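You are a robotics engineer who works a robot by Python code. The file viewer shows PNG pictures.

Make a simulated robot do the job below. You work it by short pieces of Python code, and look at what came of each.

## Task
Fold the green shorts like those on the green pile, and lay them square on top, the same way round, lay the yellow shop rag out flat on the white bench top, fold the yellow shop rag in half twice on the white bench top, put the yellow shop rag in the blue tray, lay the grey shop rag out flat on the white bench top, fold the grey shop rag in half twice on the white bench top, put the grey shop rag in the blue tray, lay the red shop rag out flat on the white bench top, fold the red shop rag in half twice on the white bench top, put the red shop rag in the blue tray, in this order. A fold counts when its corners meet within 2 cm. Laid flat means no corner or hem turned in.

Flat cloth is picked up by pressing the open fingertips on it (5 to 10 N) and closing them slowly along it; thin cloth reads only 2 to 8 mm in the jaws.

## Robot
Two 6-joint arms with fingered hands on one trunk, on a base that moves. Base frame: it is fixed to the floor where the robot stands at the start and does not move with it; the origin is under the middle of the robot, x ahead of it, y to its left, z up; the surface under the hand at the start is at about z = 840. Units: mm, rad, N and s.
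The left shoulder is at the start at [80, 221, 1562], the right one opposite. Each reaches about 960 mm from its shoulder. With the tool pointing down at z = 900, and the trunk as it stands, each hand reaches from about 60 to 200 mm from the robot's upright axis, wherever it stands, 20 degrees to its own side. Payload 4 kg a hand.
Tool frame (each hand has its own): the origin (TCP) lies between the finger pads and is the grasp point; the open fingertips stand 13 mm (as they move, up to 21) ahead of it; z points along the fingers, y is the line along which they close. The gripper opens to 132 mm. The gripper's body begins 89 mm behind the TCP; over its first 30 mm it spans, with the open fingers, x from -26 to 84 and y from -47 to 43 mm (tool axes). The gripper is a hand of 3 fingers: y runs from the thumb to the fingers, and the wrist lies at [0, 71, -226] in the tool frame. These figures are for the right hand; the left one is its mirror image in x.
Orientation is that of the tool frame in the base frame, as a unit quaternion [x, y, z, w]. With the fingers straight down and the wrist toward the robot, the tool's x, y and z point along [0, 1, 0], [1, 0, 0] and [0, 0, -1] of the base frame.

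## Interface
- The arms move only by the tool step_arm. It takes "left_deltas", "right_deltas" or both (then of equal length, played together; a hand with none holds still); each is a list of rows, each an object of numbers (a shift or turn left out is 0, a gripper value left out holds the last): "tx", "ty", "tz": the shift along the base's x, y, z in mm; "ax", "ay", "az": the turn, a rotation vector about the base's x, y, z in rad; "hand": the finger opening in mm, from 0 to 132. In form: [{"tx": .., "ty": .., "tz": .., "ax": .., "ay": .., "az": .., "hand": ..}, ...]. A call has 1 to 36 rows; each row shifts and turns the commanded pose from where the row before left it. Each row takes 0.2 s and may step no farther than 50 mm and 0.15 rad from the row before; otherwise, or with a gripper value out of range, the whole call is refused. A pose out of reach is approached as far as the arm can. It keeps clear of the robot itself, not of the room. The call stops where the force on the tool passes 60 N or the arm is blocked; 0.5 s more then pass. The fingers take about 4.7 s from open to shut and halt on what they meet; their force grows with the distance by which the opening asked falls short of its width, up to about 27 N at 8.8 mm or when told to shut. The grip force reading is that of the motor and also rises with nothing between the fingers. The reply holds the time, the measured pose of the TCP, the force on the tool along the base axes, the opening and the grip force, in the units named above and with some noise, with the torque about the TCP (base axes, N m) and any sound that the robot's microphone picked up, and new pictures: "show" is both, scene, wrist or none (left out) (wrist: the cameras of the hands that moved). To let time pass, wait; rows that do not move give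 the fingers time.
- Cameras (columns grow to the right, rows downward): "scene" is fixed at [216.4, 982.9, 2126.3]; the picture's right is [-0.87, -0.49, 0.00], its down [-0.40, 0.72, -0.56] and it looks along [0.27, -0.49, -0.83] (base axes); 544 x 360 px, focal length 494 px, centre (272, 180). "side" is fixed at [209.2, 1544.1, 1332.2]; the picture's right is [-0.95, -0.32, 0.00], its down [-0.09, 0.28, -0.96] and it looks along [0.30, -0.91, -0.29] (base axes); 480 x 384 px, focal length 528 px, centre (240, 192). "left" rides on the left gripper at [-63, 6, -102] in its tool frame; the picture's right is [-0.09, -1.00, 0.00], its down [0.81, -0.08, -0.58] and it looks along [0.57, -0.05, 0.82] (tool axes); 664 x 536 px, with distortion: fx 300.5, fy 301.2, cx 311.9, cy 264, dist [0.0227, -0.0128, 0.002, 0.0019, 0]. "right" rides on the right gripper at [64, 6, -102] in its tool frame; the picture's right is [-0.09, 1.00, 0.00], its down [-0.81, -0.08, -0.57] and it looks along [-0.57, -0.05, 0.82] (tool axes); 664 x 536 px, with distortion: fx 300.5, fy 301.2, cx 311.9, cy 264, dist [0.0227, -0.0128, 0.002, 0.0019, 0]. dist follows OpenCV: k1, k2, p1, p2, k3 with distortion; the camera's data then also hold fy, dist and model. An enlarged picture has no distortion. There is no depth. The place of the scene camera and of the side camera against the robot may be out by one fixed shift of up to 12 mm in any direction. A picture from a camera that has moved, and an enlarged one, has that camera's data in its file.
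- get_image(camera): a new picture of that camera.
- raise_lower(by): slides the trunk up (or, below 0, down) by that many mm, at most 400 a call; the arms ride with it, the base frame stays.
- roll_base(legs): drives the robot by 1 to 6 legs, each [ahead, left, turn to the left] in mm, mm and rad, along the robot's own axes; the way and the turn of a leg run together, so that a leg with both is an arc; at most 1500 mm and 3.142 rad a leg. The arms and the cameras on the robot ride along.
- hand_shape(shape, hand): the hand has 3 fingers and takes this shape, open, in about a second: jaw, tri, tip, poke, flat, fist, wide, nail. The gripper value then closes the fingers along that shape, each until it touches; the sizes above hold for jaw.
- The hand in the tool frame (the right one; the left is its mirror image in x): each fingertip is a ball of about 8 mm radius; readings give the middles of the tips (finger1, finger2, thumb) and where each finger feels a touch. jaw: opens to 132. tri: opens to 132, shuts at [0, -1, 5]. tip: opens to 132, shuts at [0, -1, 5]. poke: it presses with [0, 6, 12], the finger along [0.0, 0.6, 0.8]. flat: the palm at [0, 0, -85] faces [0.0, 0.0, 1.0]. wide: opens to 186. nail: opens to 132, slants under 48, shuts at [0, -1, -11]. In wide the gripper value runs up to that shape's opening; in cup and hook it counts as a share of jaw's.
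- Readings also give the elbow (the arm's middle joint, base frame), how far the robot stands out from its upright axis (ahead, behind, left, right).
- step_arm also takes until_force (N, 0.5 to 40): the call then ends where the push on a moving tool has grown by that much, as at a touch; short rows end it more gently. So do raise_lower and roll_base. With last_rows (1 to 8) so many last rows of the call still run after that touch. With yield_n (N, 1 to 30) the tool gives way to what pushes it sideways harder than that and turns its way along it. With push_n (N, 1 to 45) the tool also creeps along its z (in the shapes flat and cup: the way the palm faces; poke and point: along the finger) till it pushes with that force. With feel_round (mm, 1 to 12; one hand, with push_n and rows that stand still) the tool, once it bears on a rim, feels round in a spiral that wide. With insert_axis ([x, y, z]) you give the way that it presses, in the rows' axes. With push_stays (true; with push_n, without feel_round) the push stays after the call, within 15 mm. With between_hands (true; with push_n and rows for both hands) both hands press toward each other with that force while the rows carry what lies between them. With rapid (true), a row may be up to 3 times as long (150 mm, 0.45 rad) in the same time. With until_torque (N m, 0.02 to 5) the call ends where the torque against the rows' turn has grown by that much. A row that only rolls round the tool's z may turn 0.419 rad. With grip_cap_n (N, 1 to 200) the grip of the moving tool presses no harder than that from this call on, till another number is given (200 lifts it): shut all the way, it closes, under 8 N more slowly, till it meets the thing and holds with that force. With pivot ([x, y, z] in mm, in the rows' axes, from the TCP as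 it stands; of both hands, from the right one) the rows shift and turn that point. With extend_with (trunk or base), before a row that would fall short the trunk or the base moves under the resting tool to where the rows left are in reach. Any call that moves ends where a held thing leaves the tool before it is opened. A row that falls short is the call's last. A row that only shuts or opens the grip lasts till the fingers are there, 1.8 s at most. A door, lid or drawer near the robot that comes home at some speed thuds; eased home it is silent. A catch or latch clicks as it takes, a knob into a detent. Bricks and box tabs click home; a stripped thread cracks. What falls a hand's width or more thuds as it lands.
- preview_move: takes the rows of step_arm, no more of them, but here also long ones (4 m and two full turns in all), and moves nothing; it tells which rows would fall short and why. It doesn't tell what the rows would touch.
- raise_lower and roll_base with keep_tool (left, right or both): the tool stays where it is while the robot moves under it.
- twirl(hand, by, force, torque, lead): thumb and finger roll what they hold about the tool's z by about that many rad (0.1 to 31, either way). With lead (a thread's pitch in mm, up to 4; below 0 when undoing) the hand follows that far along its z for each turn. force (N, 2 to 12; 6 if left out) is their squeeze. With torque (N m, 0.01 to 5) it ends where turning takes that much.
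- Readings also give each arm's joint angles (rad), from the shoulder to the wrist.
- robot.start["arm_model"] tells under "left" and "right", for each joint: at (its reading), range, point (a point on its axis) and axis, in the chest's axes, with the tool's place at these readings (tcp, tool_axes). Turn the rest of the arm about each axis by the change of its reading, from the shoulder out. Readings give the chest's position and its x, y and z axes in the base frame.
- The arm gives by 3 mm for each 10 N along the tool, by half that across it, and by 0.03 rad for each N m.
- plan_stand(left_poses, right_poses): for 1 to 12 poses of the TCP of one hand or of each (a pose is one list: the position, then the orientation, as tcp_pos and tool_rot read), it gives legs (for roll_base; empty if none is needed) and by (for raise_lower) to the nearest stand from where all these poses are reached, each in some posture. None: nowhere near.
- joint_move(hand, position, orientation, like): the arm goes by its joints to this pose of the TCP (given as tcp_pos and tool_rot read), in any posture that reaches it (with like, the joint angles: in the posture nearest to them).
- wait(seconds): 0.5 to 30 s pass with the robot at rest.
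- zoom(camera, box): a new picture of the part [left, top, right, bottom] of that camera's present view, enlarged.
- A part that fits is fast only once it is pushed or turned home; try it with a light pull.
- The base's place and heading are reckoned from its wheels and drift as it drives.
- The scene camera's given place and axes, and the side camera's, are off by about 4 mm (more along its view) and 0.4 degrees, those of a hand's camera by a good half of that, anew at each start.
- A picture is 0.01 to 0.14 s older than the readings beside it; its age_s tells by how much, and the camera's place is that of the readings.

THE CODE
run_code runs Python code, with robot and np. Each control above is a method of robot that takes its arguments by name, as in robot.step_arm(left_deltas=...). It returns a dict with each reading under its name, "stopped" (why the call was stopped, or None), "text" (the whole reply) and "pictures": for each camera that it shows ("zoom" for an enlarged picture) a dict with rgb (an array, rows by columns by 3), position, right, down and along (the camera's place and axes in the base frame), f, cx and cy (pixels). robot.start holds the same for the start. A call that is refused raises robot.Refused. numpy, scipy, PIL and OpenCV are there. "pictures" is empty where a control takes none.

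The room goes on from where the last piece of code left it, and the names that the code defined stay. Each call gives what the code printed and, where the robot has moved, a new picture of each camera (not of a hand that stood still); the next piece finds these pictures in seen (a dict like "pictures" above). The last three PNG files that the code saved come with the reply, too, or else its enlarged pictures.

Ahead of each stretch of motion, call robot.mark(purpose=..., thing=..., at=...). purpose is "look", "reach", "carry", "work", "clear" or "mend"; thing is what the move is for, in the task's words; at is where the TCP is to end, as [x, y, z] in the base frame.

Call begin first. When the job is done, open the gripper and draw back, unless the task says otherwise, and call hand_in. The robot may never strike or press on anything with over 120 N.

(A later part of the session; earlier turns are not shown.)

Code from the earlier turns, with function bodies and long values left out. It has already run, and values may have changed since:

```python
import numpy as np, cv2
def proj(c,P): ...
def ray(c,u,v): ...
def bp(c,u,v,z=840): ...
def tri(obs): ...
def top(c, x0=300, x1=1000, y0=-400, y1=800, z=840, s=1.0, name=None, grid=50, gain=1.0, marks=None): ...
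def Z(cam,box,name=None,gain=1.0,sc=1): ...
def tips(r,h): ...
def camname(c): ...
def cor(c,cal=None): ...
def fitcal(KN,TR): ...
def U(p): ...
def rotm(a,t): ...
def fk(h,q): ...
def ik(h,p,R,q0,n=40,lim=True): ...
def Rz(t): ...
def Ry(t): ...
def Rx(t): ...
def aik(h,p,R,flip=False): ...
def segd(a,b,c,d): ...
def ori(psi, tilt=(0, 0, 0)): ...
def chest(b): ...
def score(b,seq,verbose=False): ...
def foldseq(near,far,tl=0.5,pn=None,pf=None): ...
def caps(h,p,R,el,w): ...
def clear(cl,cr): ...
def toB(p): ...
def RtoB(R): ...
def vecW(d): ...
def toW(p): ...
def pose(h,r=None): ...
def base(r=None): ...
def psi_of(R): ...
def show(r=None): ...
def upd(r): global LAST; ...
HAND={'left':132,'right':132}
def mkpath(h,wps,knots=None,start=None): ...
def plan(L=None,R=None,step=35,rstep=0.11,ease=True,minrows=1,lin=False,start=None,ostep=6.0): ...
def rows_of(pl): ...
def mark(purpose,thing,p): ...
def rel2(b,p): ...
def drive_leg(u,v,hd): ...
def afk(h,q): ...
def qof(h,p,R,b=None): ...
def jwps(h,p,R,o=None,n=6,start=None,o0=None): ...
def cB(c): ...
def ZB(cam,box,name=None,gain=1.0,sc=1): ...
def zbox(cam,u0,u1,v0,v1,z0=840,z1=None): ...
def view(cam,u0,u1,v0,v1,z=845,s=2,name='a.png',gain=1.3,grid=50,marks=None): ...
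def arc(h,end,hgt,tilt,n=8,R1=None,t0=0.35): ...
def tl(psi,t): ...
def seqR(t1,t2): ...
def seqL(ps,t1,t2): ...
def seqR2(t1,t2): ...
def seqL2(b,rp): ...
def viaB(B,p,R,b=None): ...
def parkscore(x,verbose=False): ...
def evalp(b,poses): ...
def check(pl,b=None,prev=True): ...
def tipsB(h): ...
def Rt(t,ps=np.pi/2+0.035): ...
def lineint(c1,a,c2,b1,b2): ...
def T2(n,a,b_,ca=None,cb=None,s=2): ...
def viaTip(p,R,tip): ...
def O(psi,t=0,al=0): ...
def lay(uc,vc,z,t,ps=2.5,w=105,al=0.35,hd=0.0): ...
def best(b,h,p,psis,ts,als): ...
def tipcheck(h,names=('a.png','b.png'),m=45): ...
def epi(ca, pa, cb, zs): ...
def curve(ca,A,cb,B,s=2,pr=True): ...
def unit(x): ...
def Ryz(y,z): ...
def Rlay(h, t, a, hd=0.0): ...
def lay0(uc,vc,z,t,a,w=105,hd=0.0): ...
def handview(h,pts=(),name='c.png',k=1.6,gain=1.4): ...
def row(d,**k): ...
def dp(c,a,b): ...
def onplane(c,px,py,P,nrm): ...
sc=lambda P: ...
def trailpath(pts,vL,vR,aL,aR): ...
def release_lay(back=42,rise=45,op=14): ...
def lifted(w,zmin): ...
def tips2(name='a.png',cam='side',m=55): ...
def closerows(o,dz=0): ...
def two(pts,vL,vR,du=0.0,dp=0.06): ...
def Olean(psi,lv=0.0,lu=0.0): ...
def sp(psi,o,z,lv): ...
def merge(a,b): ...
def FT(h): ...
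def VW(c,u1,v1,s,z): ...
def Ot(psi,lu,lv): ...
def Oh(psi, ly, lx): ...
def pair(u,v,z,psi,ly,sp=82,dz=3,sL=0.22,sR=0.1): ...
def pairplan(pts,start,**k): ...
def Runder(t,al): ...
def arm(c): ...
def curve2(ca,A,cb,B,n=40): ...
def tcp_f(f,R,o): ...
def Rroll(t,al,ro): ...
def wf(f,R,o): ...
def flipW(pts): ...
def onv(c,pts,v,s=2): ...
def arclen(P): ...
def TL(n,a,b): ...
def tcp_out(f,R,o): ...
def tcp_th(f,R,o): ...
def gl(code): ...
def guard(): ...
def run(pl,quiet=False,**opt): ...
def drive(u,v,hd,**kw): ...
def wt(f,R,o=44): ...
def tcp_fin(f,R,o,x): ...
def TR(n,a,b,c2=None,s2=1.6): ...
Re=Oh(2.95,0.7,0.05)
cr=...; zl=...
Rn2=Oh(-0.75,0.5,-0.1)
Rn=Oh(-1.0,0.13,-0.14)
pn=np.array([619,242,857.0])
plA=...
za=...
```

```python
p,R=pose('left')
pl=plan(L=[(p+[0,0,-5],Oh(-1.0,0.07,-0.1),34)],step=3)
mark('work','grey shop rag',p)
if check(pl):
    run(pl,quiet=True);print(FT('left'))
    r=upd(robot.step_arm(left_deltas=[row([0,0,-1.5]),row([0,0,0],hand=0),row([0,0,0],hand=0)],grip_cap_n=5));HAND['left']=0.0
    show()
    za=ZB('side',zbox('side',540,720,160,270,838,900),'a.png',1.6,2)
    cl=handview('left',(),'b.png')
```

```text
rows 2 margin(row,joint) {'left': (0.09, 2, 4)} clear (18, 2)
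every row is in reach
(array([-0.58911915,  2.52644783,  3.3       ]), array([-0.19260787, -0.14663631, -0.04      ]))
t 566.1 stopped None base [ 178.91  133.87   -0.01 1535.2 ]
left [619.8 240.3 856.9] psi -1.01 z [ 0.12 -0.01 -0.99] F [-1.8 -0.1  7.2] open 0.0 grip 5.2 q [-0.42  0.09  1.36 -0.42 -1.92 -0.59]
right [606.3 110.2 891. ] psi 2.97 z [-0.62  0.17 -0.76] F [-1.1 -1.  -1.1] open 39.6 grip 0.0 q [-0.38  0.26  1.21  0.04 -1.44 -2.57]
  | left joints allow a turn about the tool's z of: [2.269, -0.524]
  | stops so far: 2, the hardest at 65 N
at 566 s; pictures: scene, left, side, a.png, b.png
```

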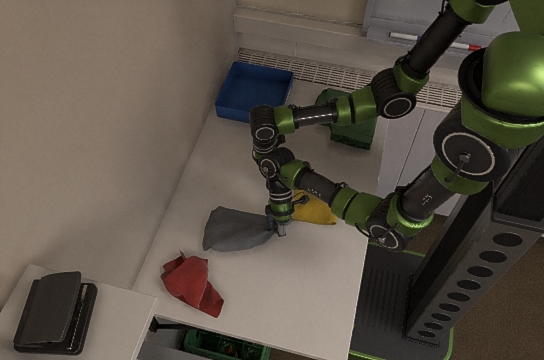

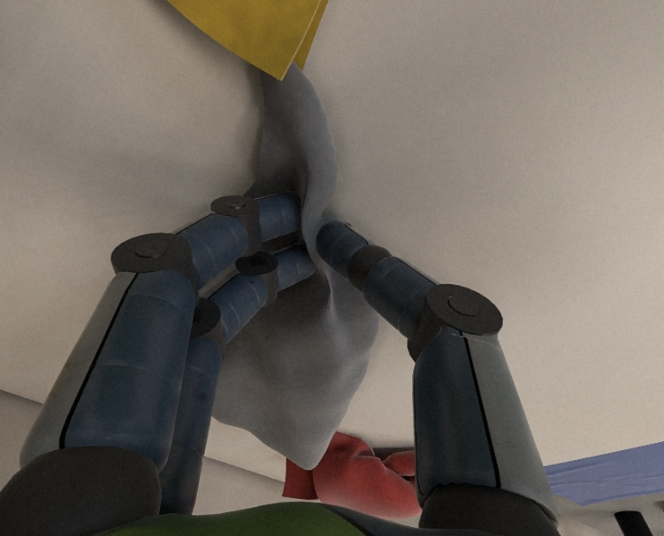

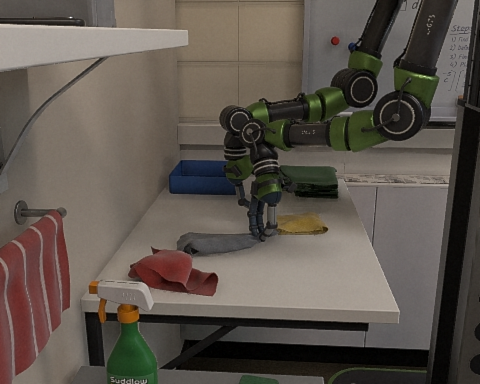

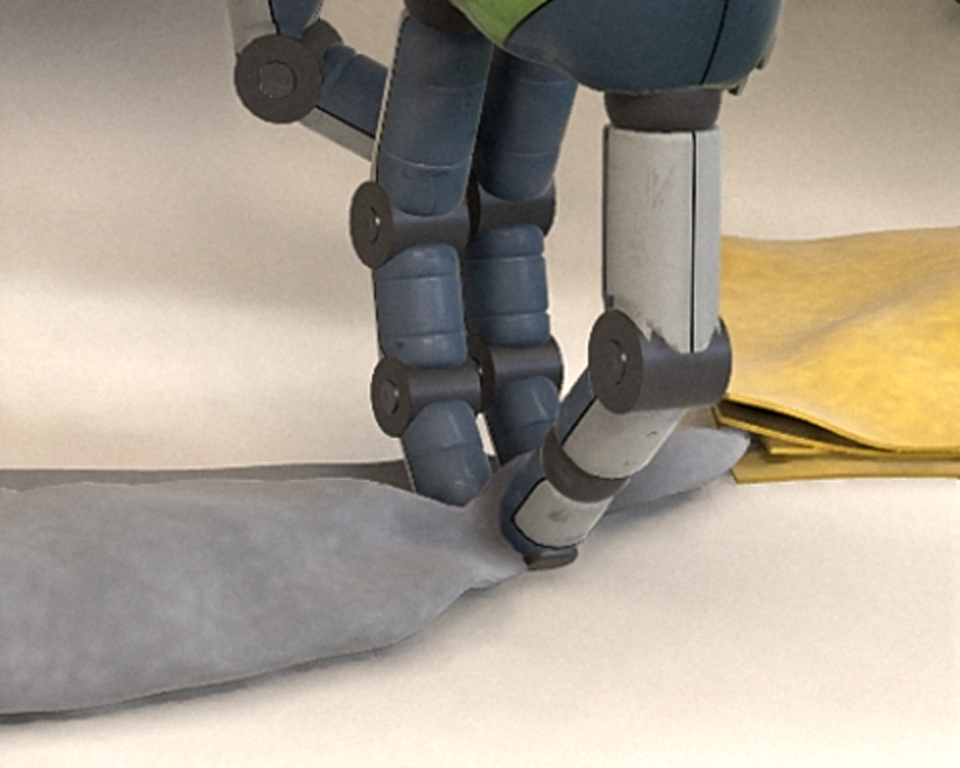

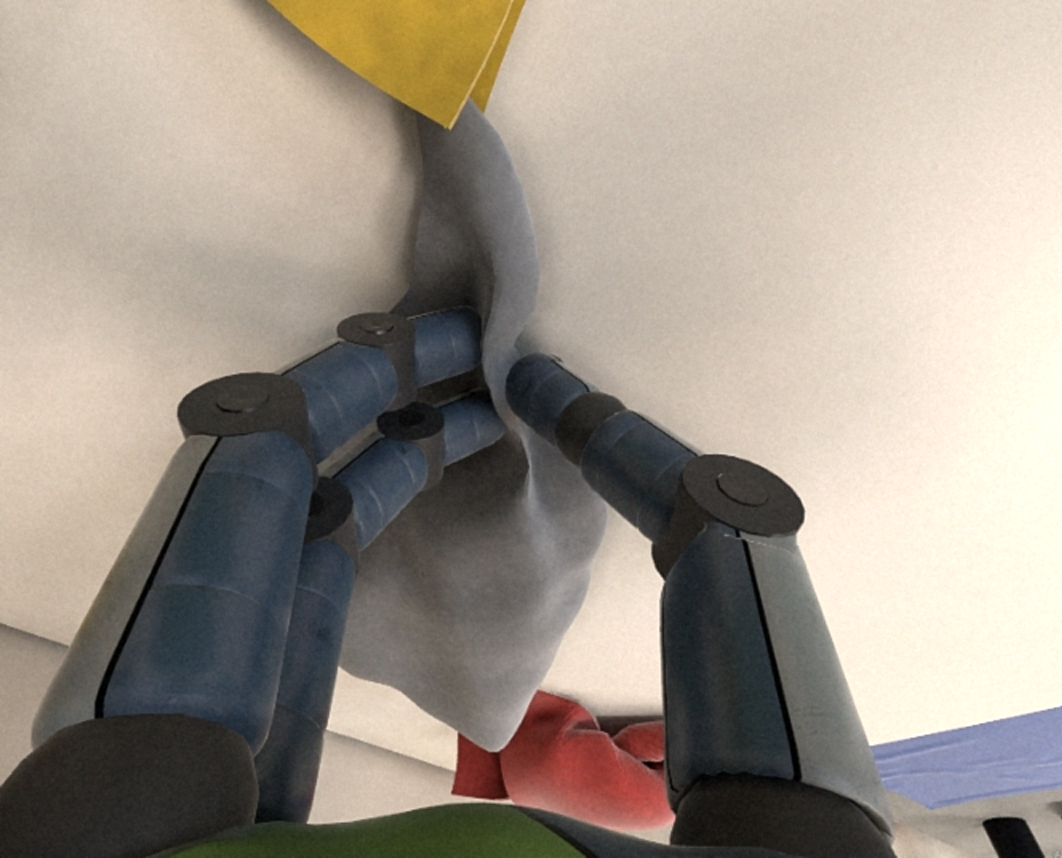

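```python
p,R=pose('left')
pl=plan(L=[(p+[-3,-3,20],Oh(-1.0,0.2,-0.1),0),(p+[-10,-11,52],Oh(-1.0,0.42,-0.08),0)],step=10,rstep=0.07)
if check(pl):
    run(pl)
    za=ZB('side',zbox('side',480,680,150,250,838,920),'a.png',1.6,2)
    cl=handview('left',(),'b.png');cr=handview('right',(),'c.png')
```

```text
rows 8 margin(row,joint) {'left': (0.09, 0, 4)} clear (19, 0)
every row is in reach
t 568.2 stopped None base [ 179.28  134.5    -0.01 1535.2 ]
left [608.7 230.  905.4] psi -1.02 z [ 0.28 -0.29 -0.91] F [-0.9  1.  -1.5] open 0.0 grip 5.1 q [-0.33 -0.11  1.74 -0.24 -1.81 -0.67]
right [606.4 110.7 891. ] psi 2.97 z [-0.62  0.17 -0.76] F [-0.9 -0.6 -1.2] open 39.6 grip 0.1 q [-0.38  0.26  1.21  0.04 -1.44 -2.57]
  | left joints allow a turn about the tool's z of: [2.094, -3.665]
  | stops so far: 2, the hardest at 65 N
at 568 s; pictures: scene, left, side, a.png, b.png, c.png
```

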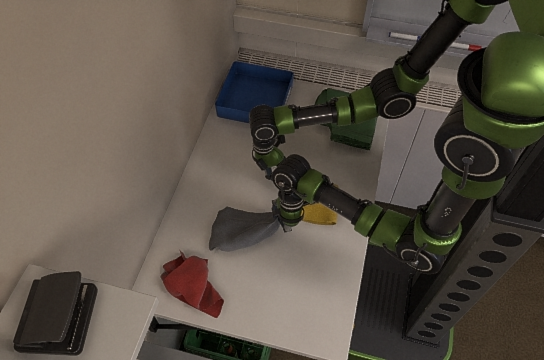

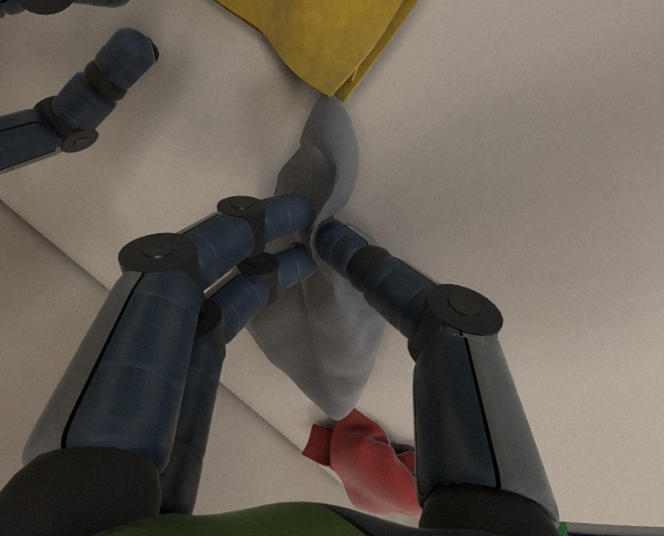

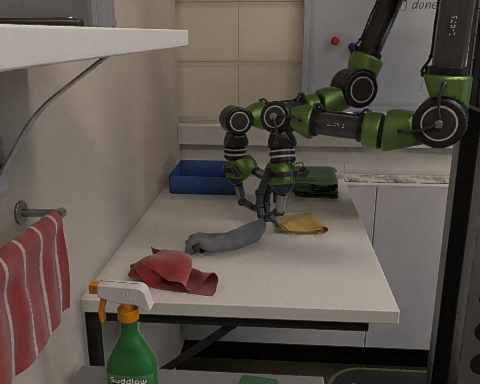

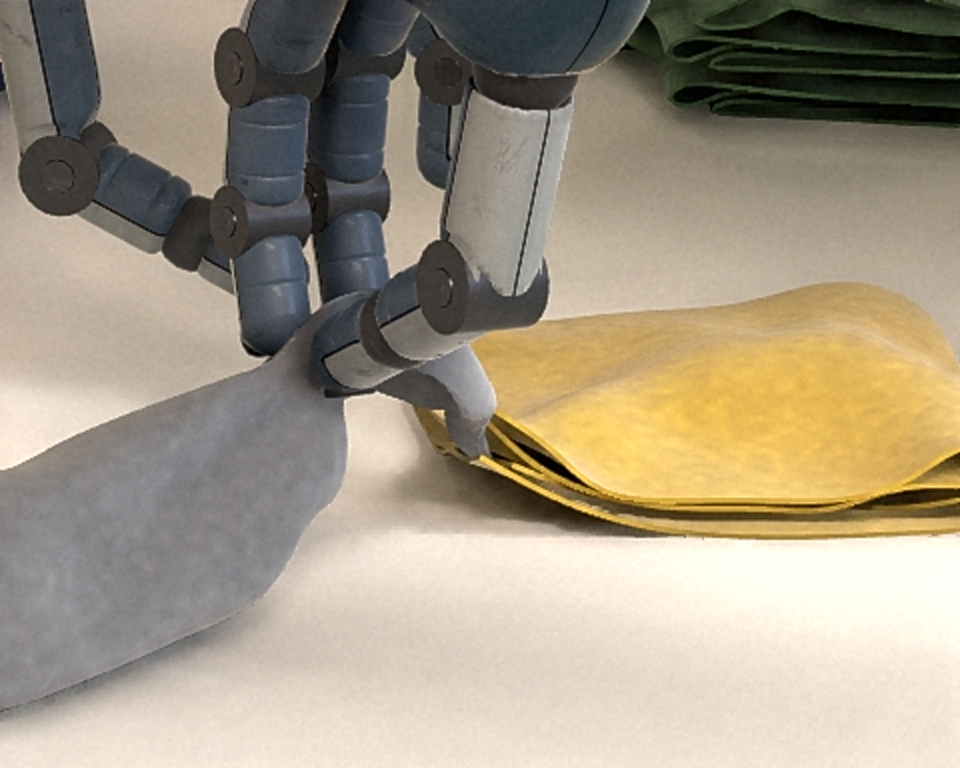

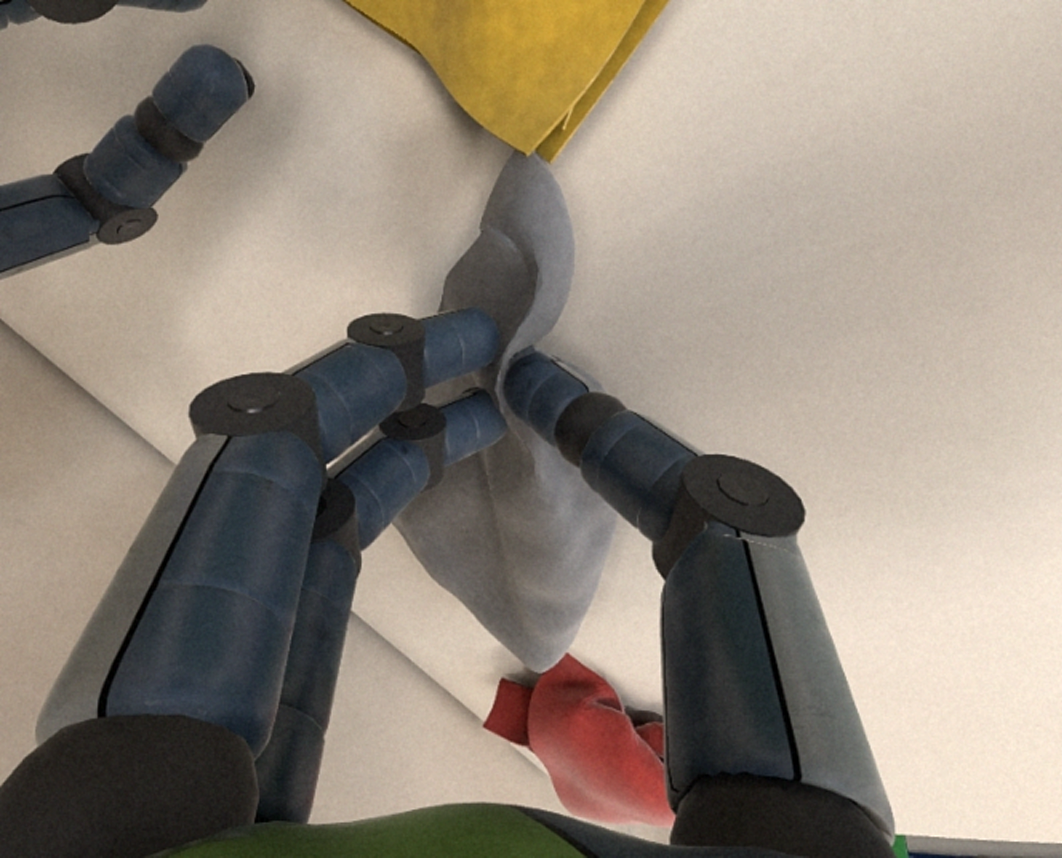

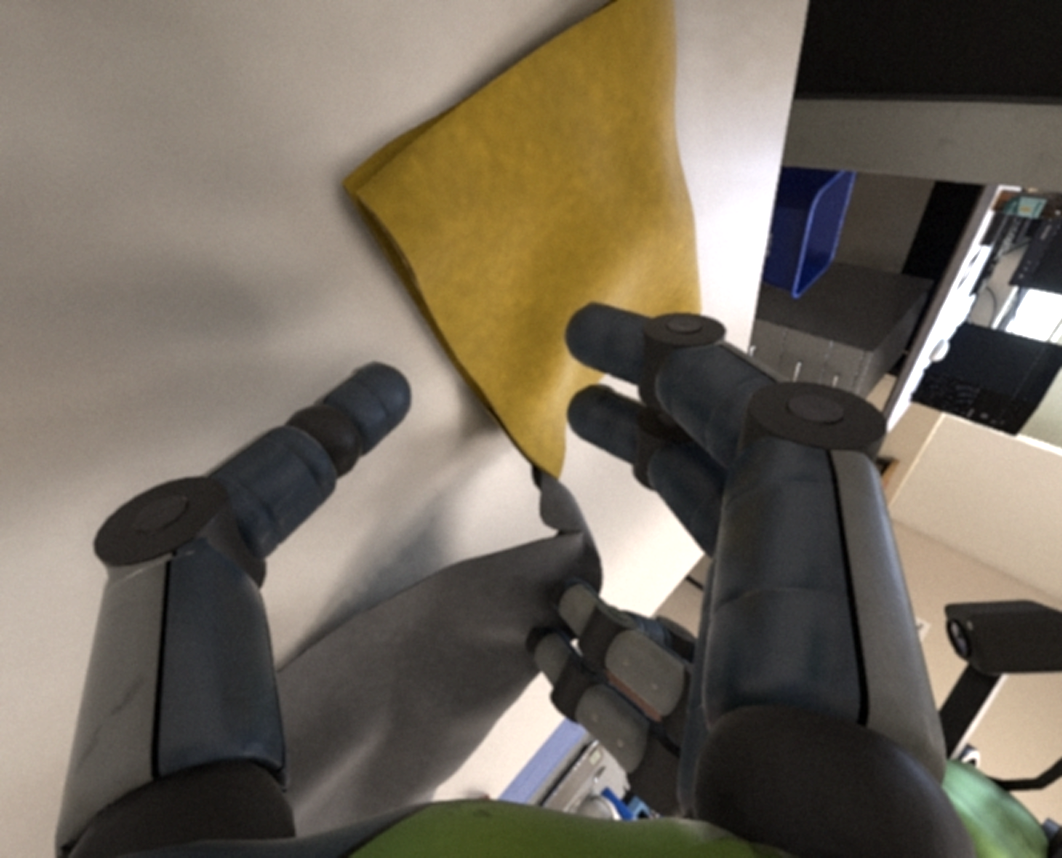

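```python
p,R=pose('left')
pl=plan(L=[(p+[1,3,24],Oh(-1.0,0.5,-0.08),0)],R=[wt((612,152,853),Re,40)],step=10,rstep=0.07)
if check(pl):
    mark('reach','yellow shop rag',pl['right'][0][-1])
    run(pl)
    za=ZB('side',zbox('side',480,680,150,250,838,920),'a.png',1.6,2)
    cl=handview('left',(),'b.png');cr=handview('right',(),'c.png')
    print(np.round(tipsB('right'),1))
```

```text
rows 7 margin(row,joint) {'left': (0.2, 0, 4), 'right': (0.43, 0, 5)} clear (39, 7)
every row is in reach
t 570.3 stopped None base [ 179.16  134.84   -0.01 1535.2 ]
left [609.2 233.8 929. ] psi -1.02 z [ 0.33 -0.35 -0.88] F [-0.7  1.1 -2. ] open 0.0 grip 5.2 q [-0.29 -0.16  1.85 -0.19 -1.79 -0.7 ]
right [592.3 155.1 874.5] psi 2.98 z [-0.63  0.16 -0.76] F [-1.1 -1.2 -1.2] open 39.6 grip 0.0 q [-0.48  0.29  1.12  0.04 -1.38 -2.48]
  | left joints allow a turn about the tool's z of: [1.92, -3.84]
  | right joints allow a turn about the tool's z of: [1.222, -0.349]
  | stops so far: 2, the hardest at 65 N
[[564.6 147.8 886.5]
 [570.5 171.9 889.8]
 [611.6 152.3 853.1]]
at 570 s; pictures: scene, right, left, side, a.png, b.png, c.png
```

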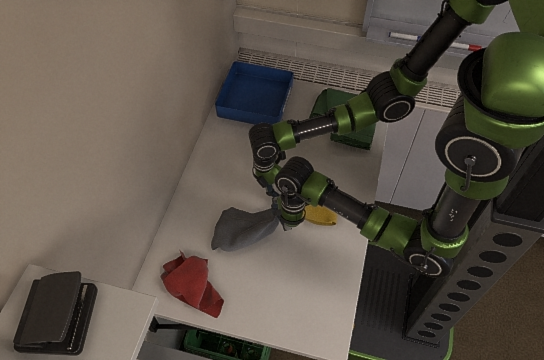

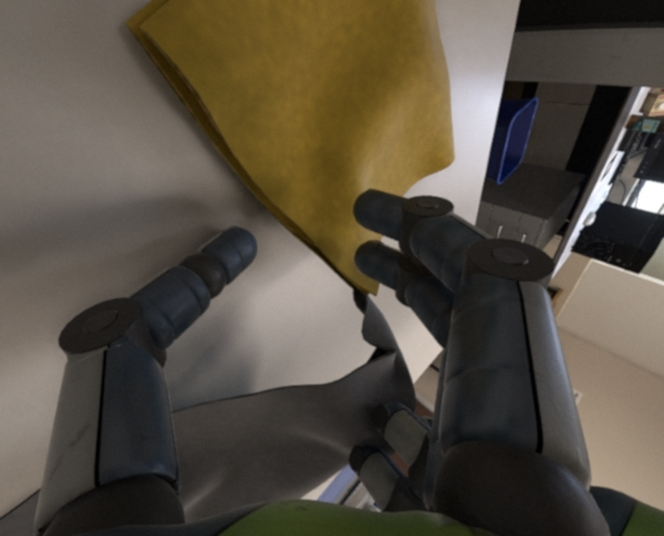

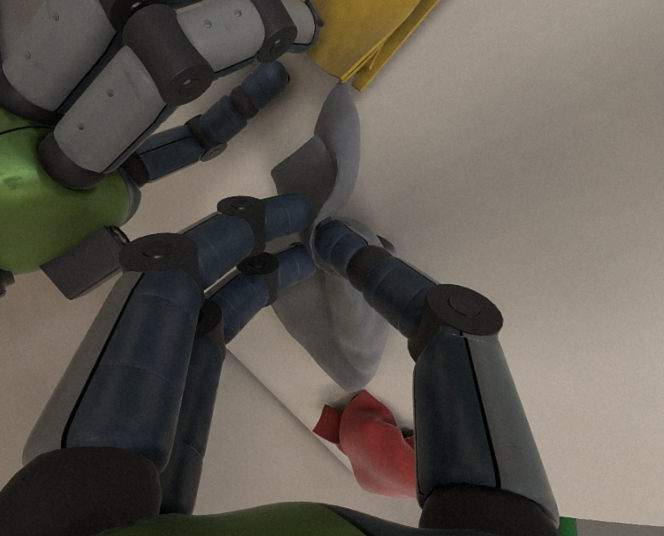

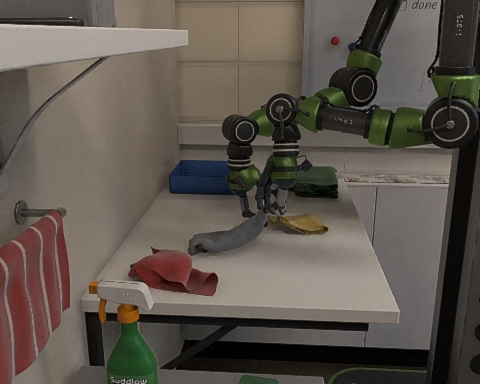

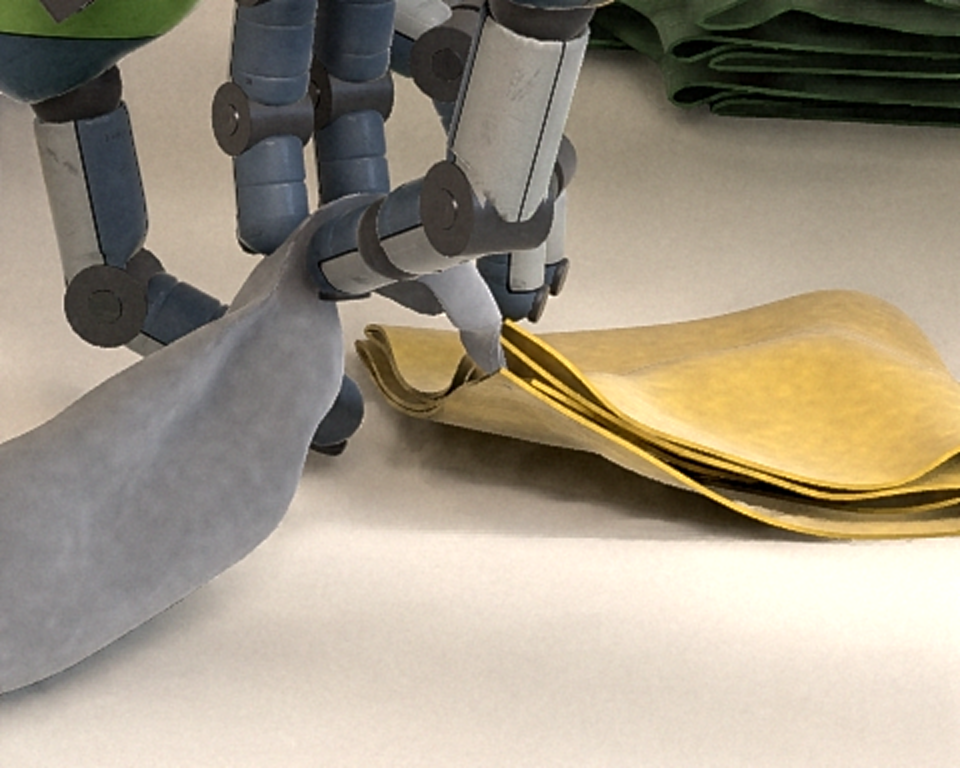

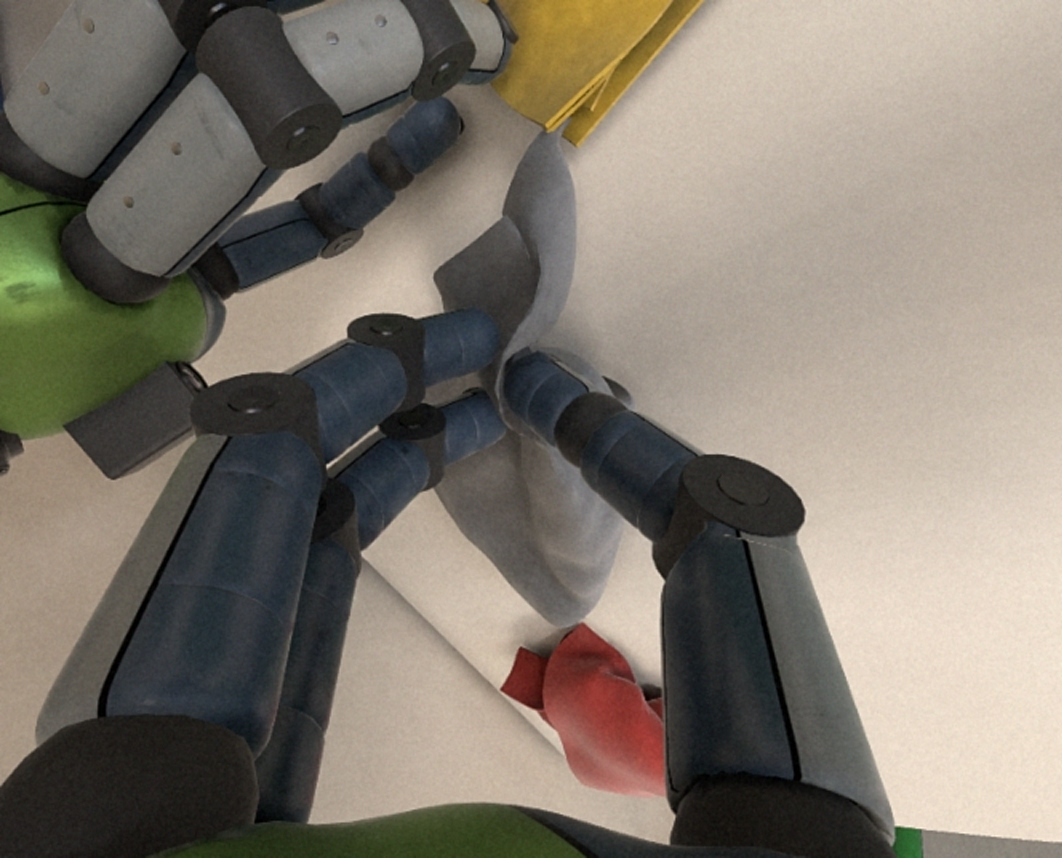

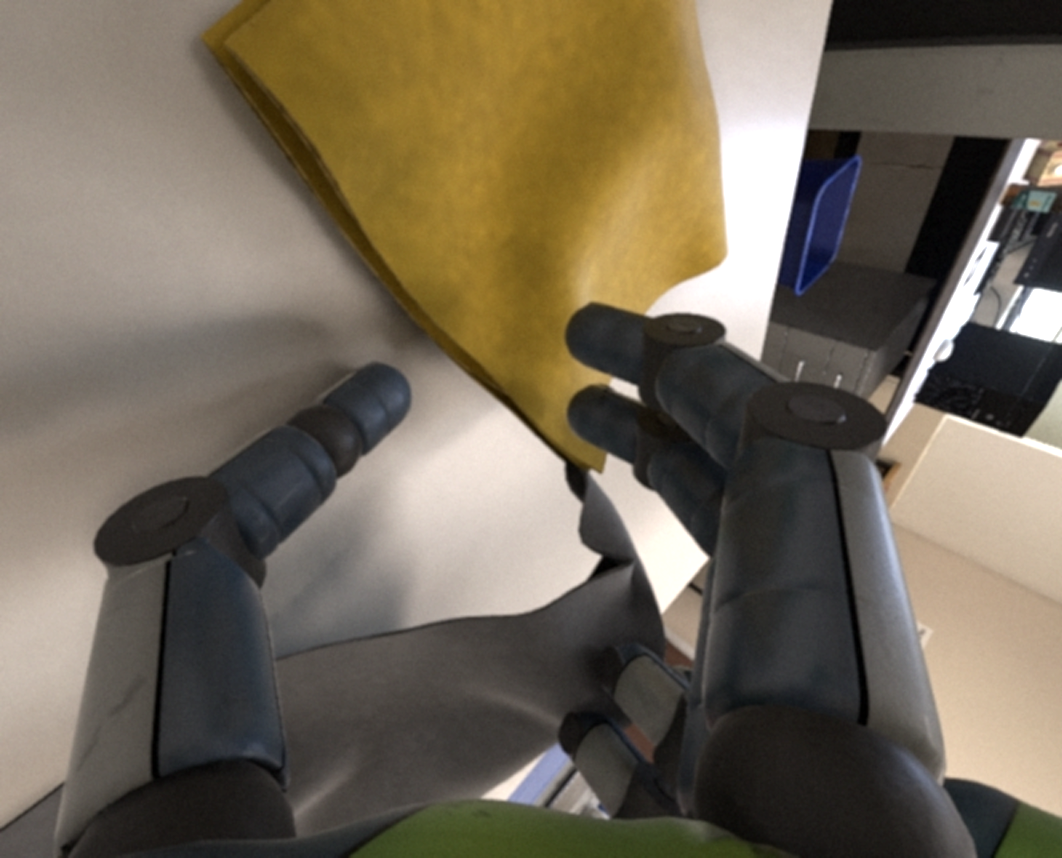

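```python
A_=arm(za)
TR('A',(502,371),(578,147),cl);TR('T',(504,321),(550,131),cl);TR('T',(504,321),(603,470));TR('W',(532,384),(596,108),cl)
Re2=Oh(np.pi-0.06,0.8,0.33)
print(Re2.round(2))
pl=plan(R=[wt((600,166,852),Oh(3.02,0.76,0.22),46),wt((582,180,851.5),Re2,48),wt((560,182,852),Re2,48)],step=8,rstep=0.07)
if check(pl):
    run(pl)
    za=ZB('side',zbox('side',480,680,150,250,838,920),'a.png',1.6,2)
    cl=handview('left',tipsB('right'),'b.png');cr=handview('right',(),'c.png')
    print(np.round(tipsB('right'),1))
```

```text
A [572.  202.5 881.8] [0.2, 0.2]
T [571.4 196.7 891.3] [0.6, 0.6]
T [572.9 191.9 889.2] [1.2, 1.2]
W [564.8 199.2 877.6] [0.7, 0.7]
[[-0.18 -0.71 -0.69]
 [-0.94 -0.08  0.33]
 [-0.29  0.7  -0.65]]
rows 10 margin(row,joint) {'right': (0.38, 7, 5)} clear (27, 6)
every row is in reach
t 572.7 stopped None base [ 178.89  134.6    -0.01 1535.2 ]
left [609.4 233.7 929.2] psi -1.02 z [ 0.33 -0.35 -0.88] F [-0.5  1.4 -2.9] open 0.0 grip 4.9 q [-0.29 -0.16  1.85 -0.19 -1.79 -0.7 ]
right [539.6 178.  878.7] psi -3.03 z [-0.68  0.34 -0.65] F [-0.4 -1.2 -1.1] open 47.4 grip 0.0 q [-0.45  0.16  1.24  0.32 -1.34 -2.59]
  | right joints allow a turn about the tool's z of: [1.571, -0.349]
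  | stops so far: 2, the hardest at 65 N
[[510.8 166.6 893.6]
 [515.9 188.8 900.5]
 [560.1 181.6 852.5]]
at 573 s; pictures: scene, right, side, a.png, b.png, c.png
```

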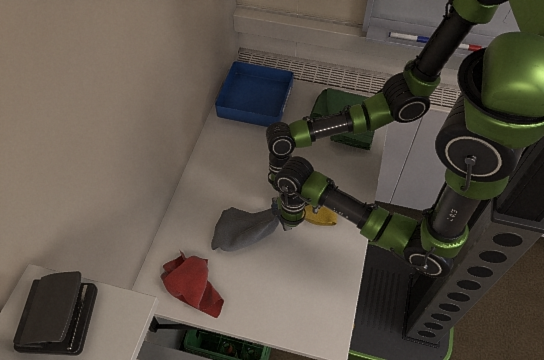

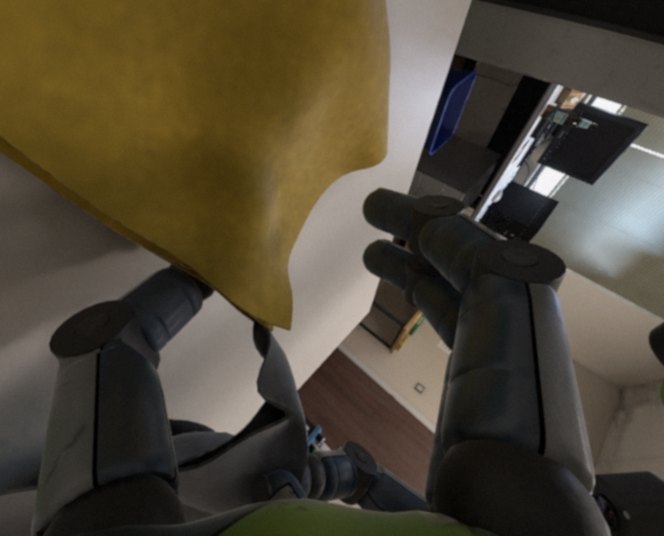

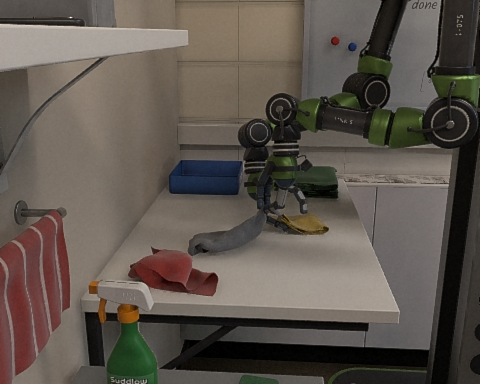

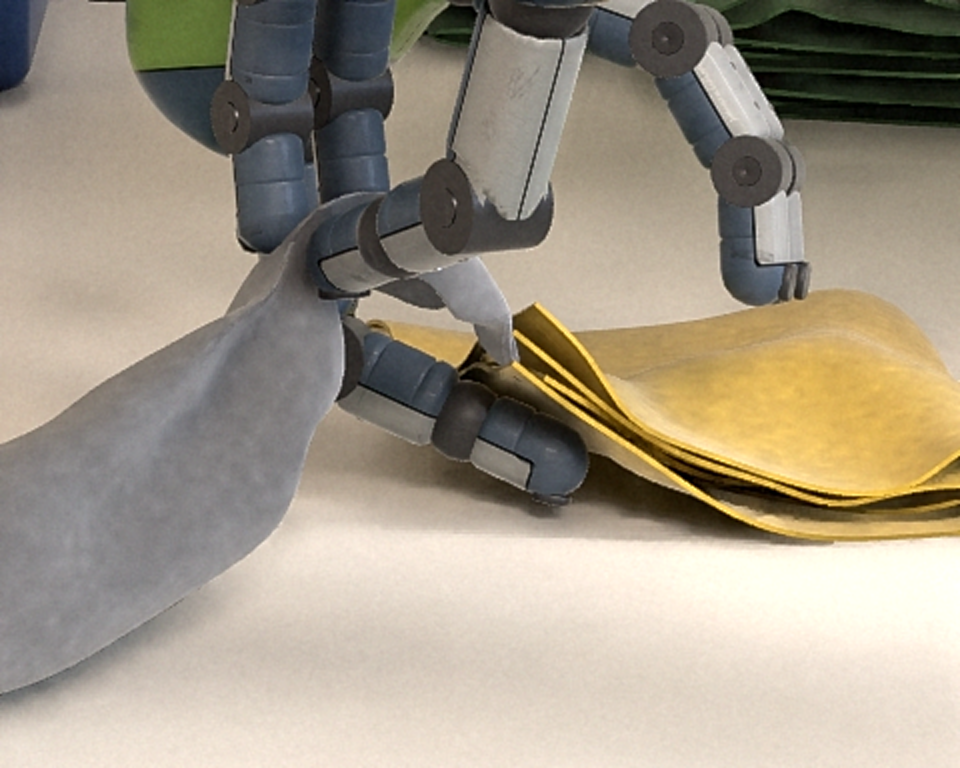

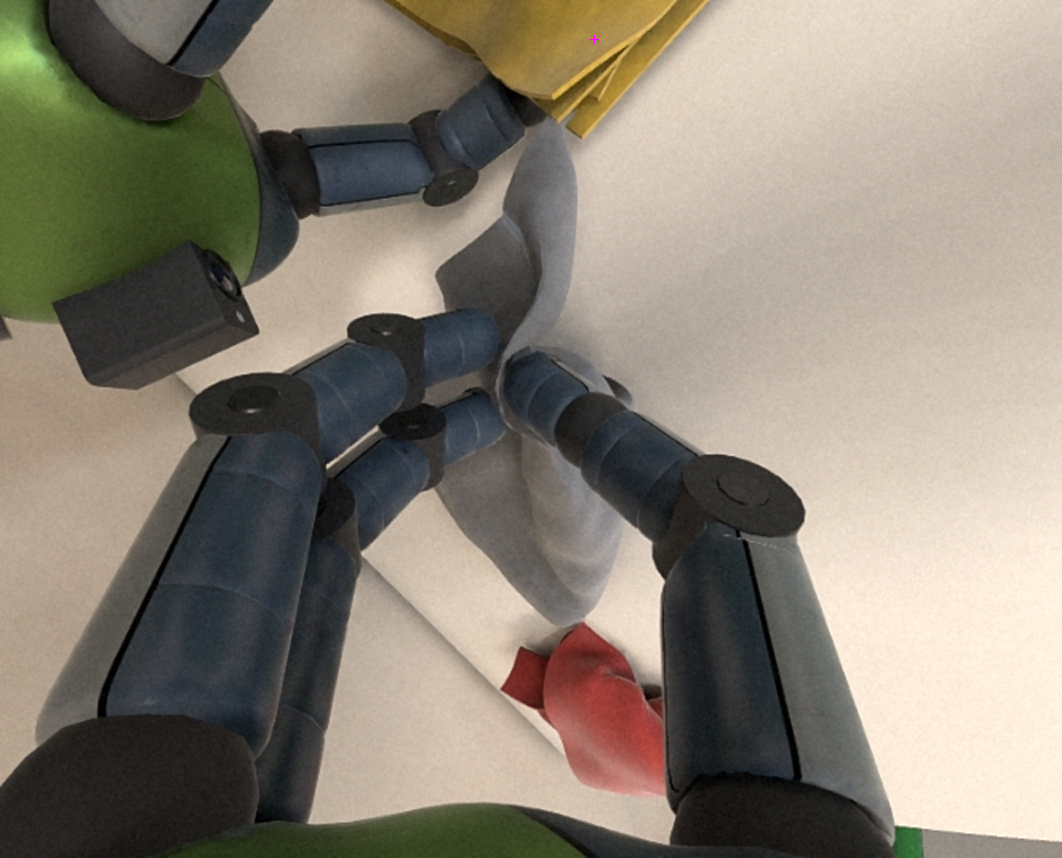

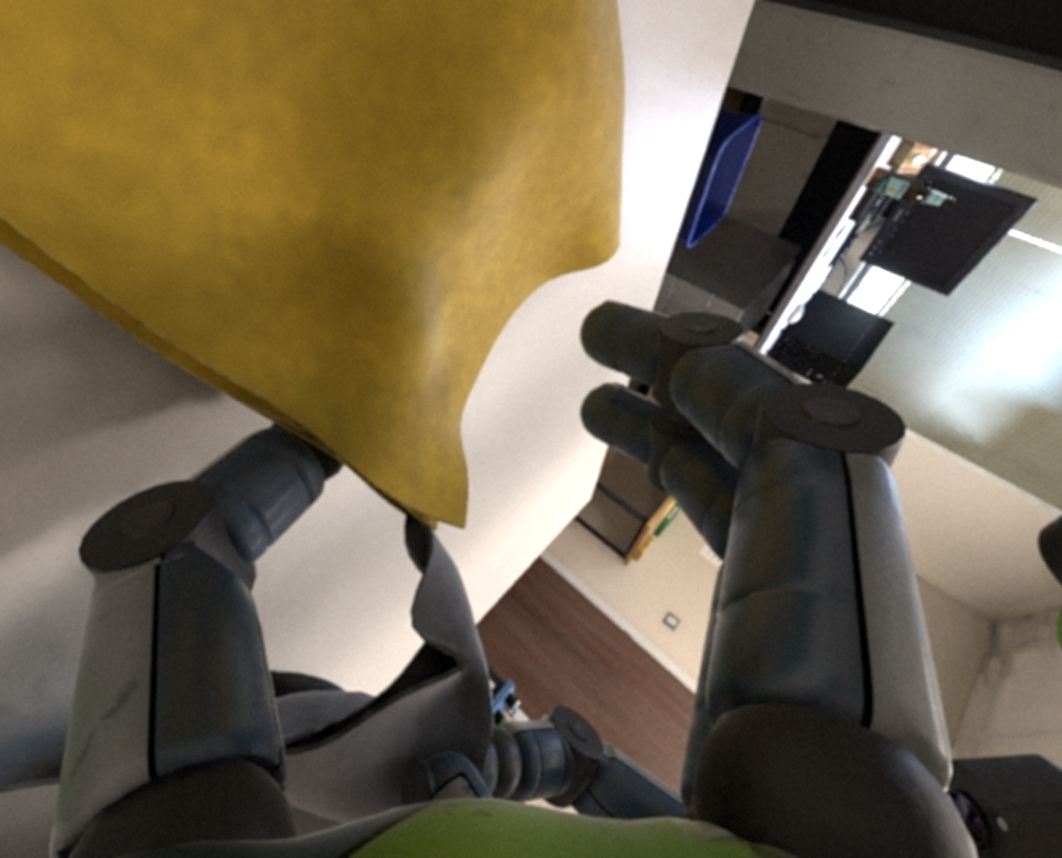

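```python
p,R=pose('right')
d=-R[:,1]*2.3
rows=[row([-1.5,-0.5,0.5])]+[row(d,hand=0) for i in range(8)]+[row([0,0,0],hand=0)]*2
mark('work','yellow shop rag',p+8*d)
r=upd(robot.step_arm(right_deltas=rows,grip_cap_n=9));HAND['right']=0.0
show()
za=ZB('side',zbox('side',480,680,150,250,838,920),'a.png',1.6,2)
cl=handview('left',(),'b.png');cr=handview('right',(),'c.png')
print(np.round(tipsB('right'),1))
```

```text
t 575.5 stopped None base [ 178.8   134.63   -0.01 1535.2 ]
left [609.2 233.7 929.2] psi -1.02 z [ 0.33 -0.35 -0.88] F [-1.1  1.4 -2.6] open 0.0 grip 5.2 q [-0.29 -0.16  1.85 -0.19 -1.79 -0.7 ]
right [550.8 179.5 866.2] psi -3.03 z [-0.68  0.34 -0.65] F [-0.8 -1.5 -0.2] open 0.0 grip 9.0 q [-0.44  0.21  1.14  0.33 -1.29 -2.62]
  | right joints allow a turn about the tool's z of: [1.396, -0.349]
  | stops so far: 2, the hardest at 65 N
[[538.7 170.  863.6]
 [544.5 192.7 869.6]
 [554.5 182.5 855.1]]
at 577 s; pictures: scene, right, side, a.png, b.png, c.png
```

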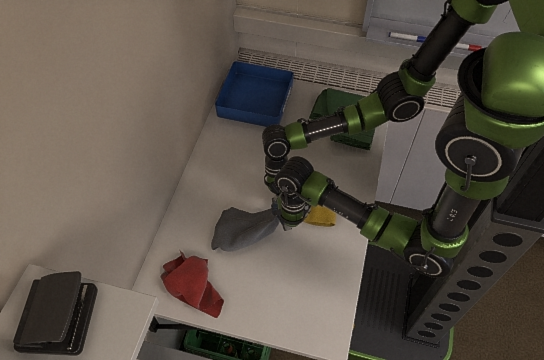

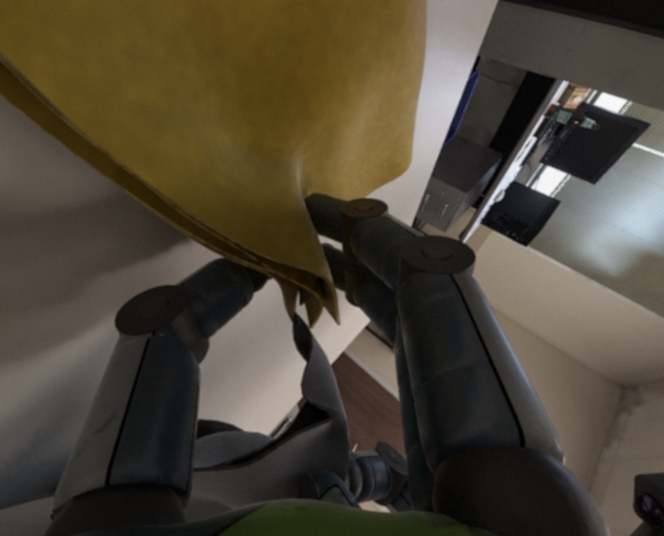

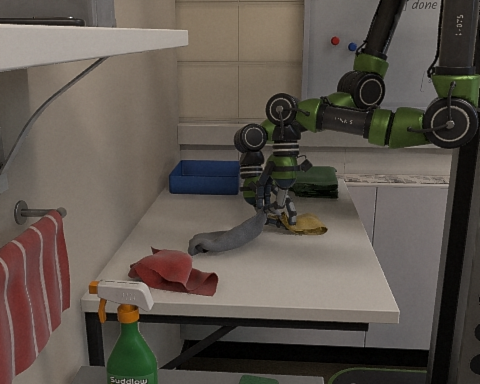

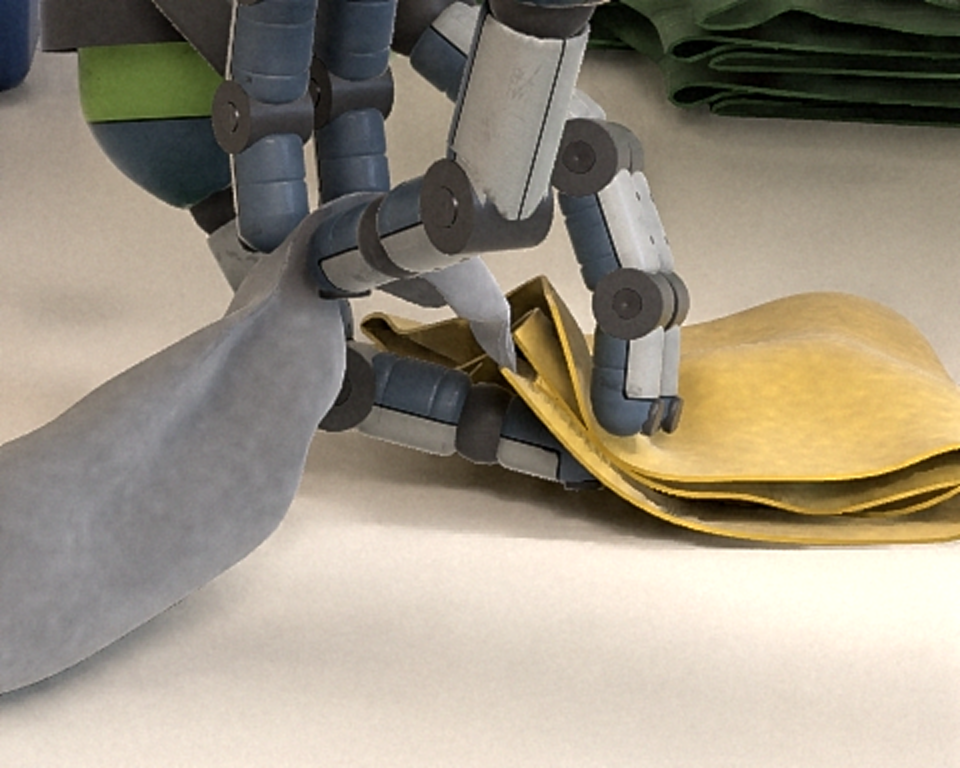

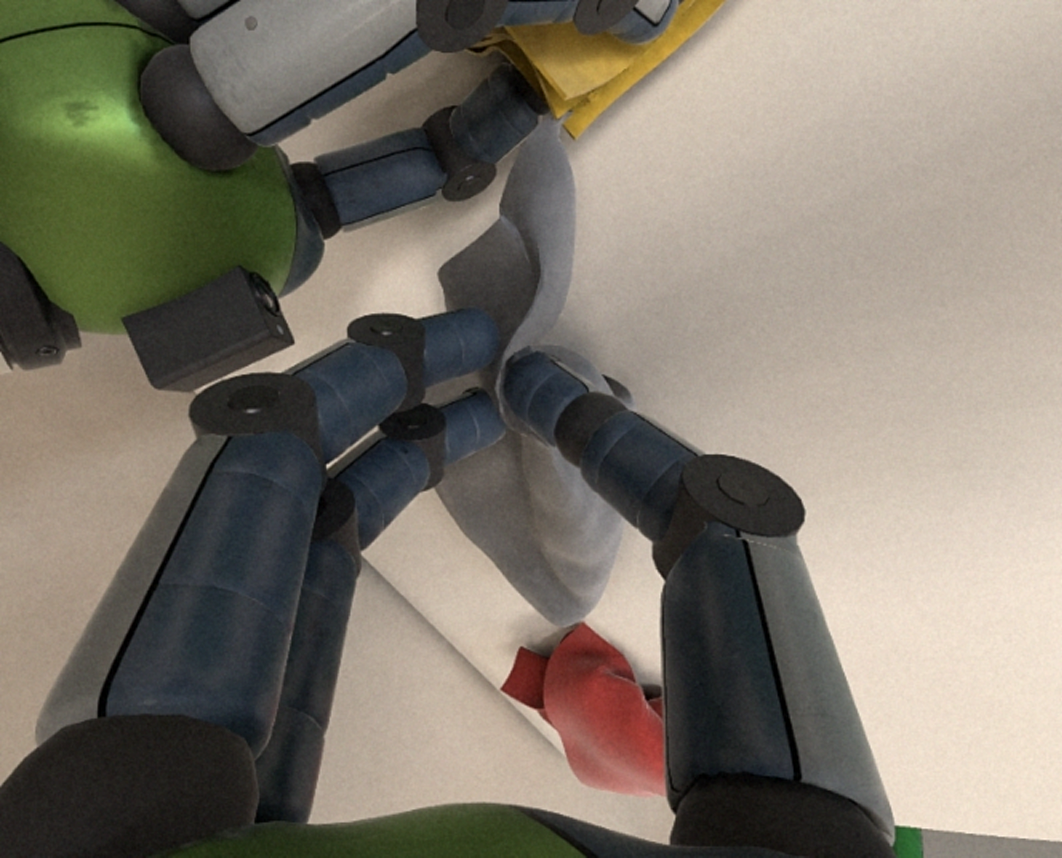

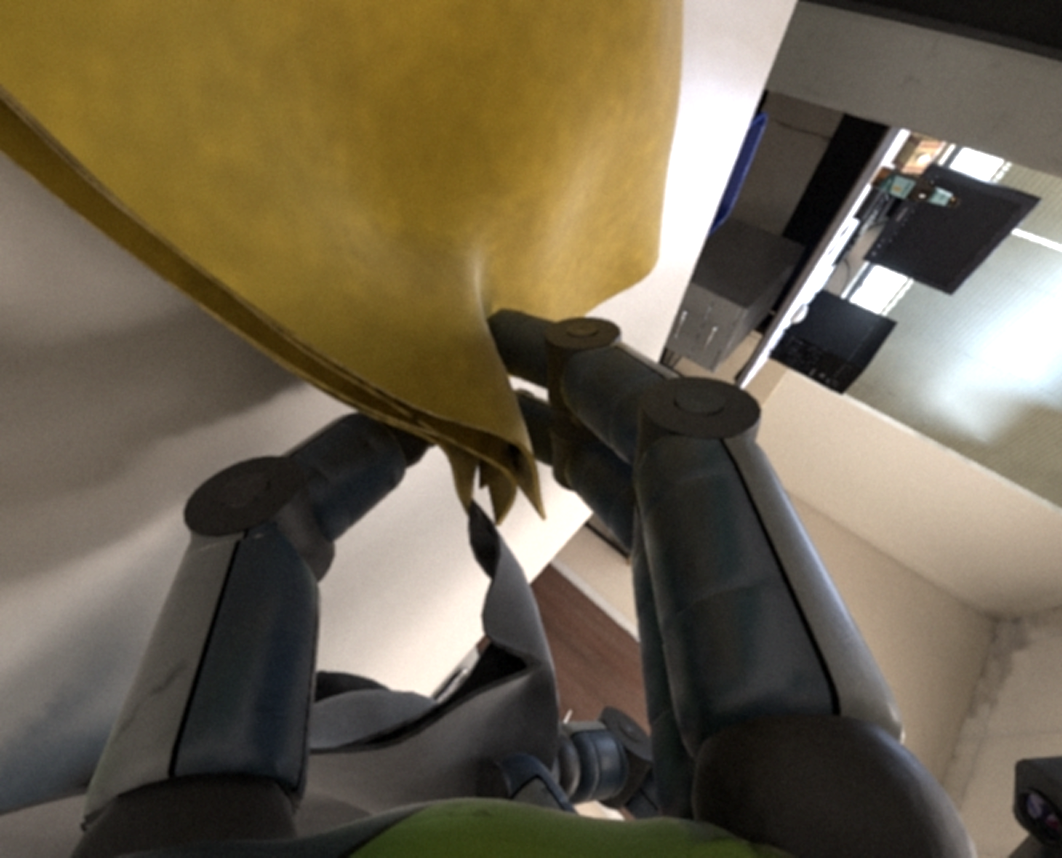

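```python
show()
```

```text
t 575.5 stopped None base [ 178.8   134.63   -0.01 1535.2 ]
left [609.2 233.7 929.2] psi -1.02 z [ 0.33 -0.35 -0.88] F [-1.1  1.4 -2.6] open 0.0 grip 5.2 q [-0.29 -0.16  1.85 -0.19 -1.79 -0.7 ]
right [550.8 179.5 866.2] psi -3.03 z [-0.68  0.34 -0.65] F [-0.8 -1.5 -0.2] open 0.0 grip 9.0 q [-0.44  0.21  1.14  0.33 -1.29 -2.62]
  | right joints allow a turn about the tool's z of: [1.396, -0.349]
  | stops so far: 2, the hardest at 65 N
at 577 s; pictures: none, as the robot has not moved
```

```python
za=ZB('side',zbox('side',400,930,-100,500,840,980),'a.png',1.3,2)
zb=ZB('scene',zbox('scene',380,950,-350,550,840,950),'b.png',1.3,2)
cr=handview('right',(), 'c.png')
```

```text
at 580 s; pictures: a.png, b.png, c.png
```

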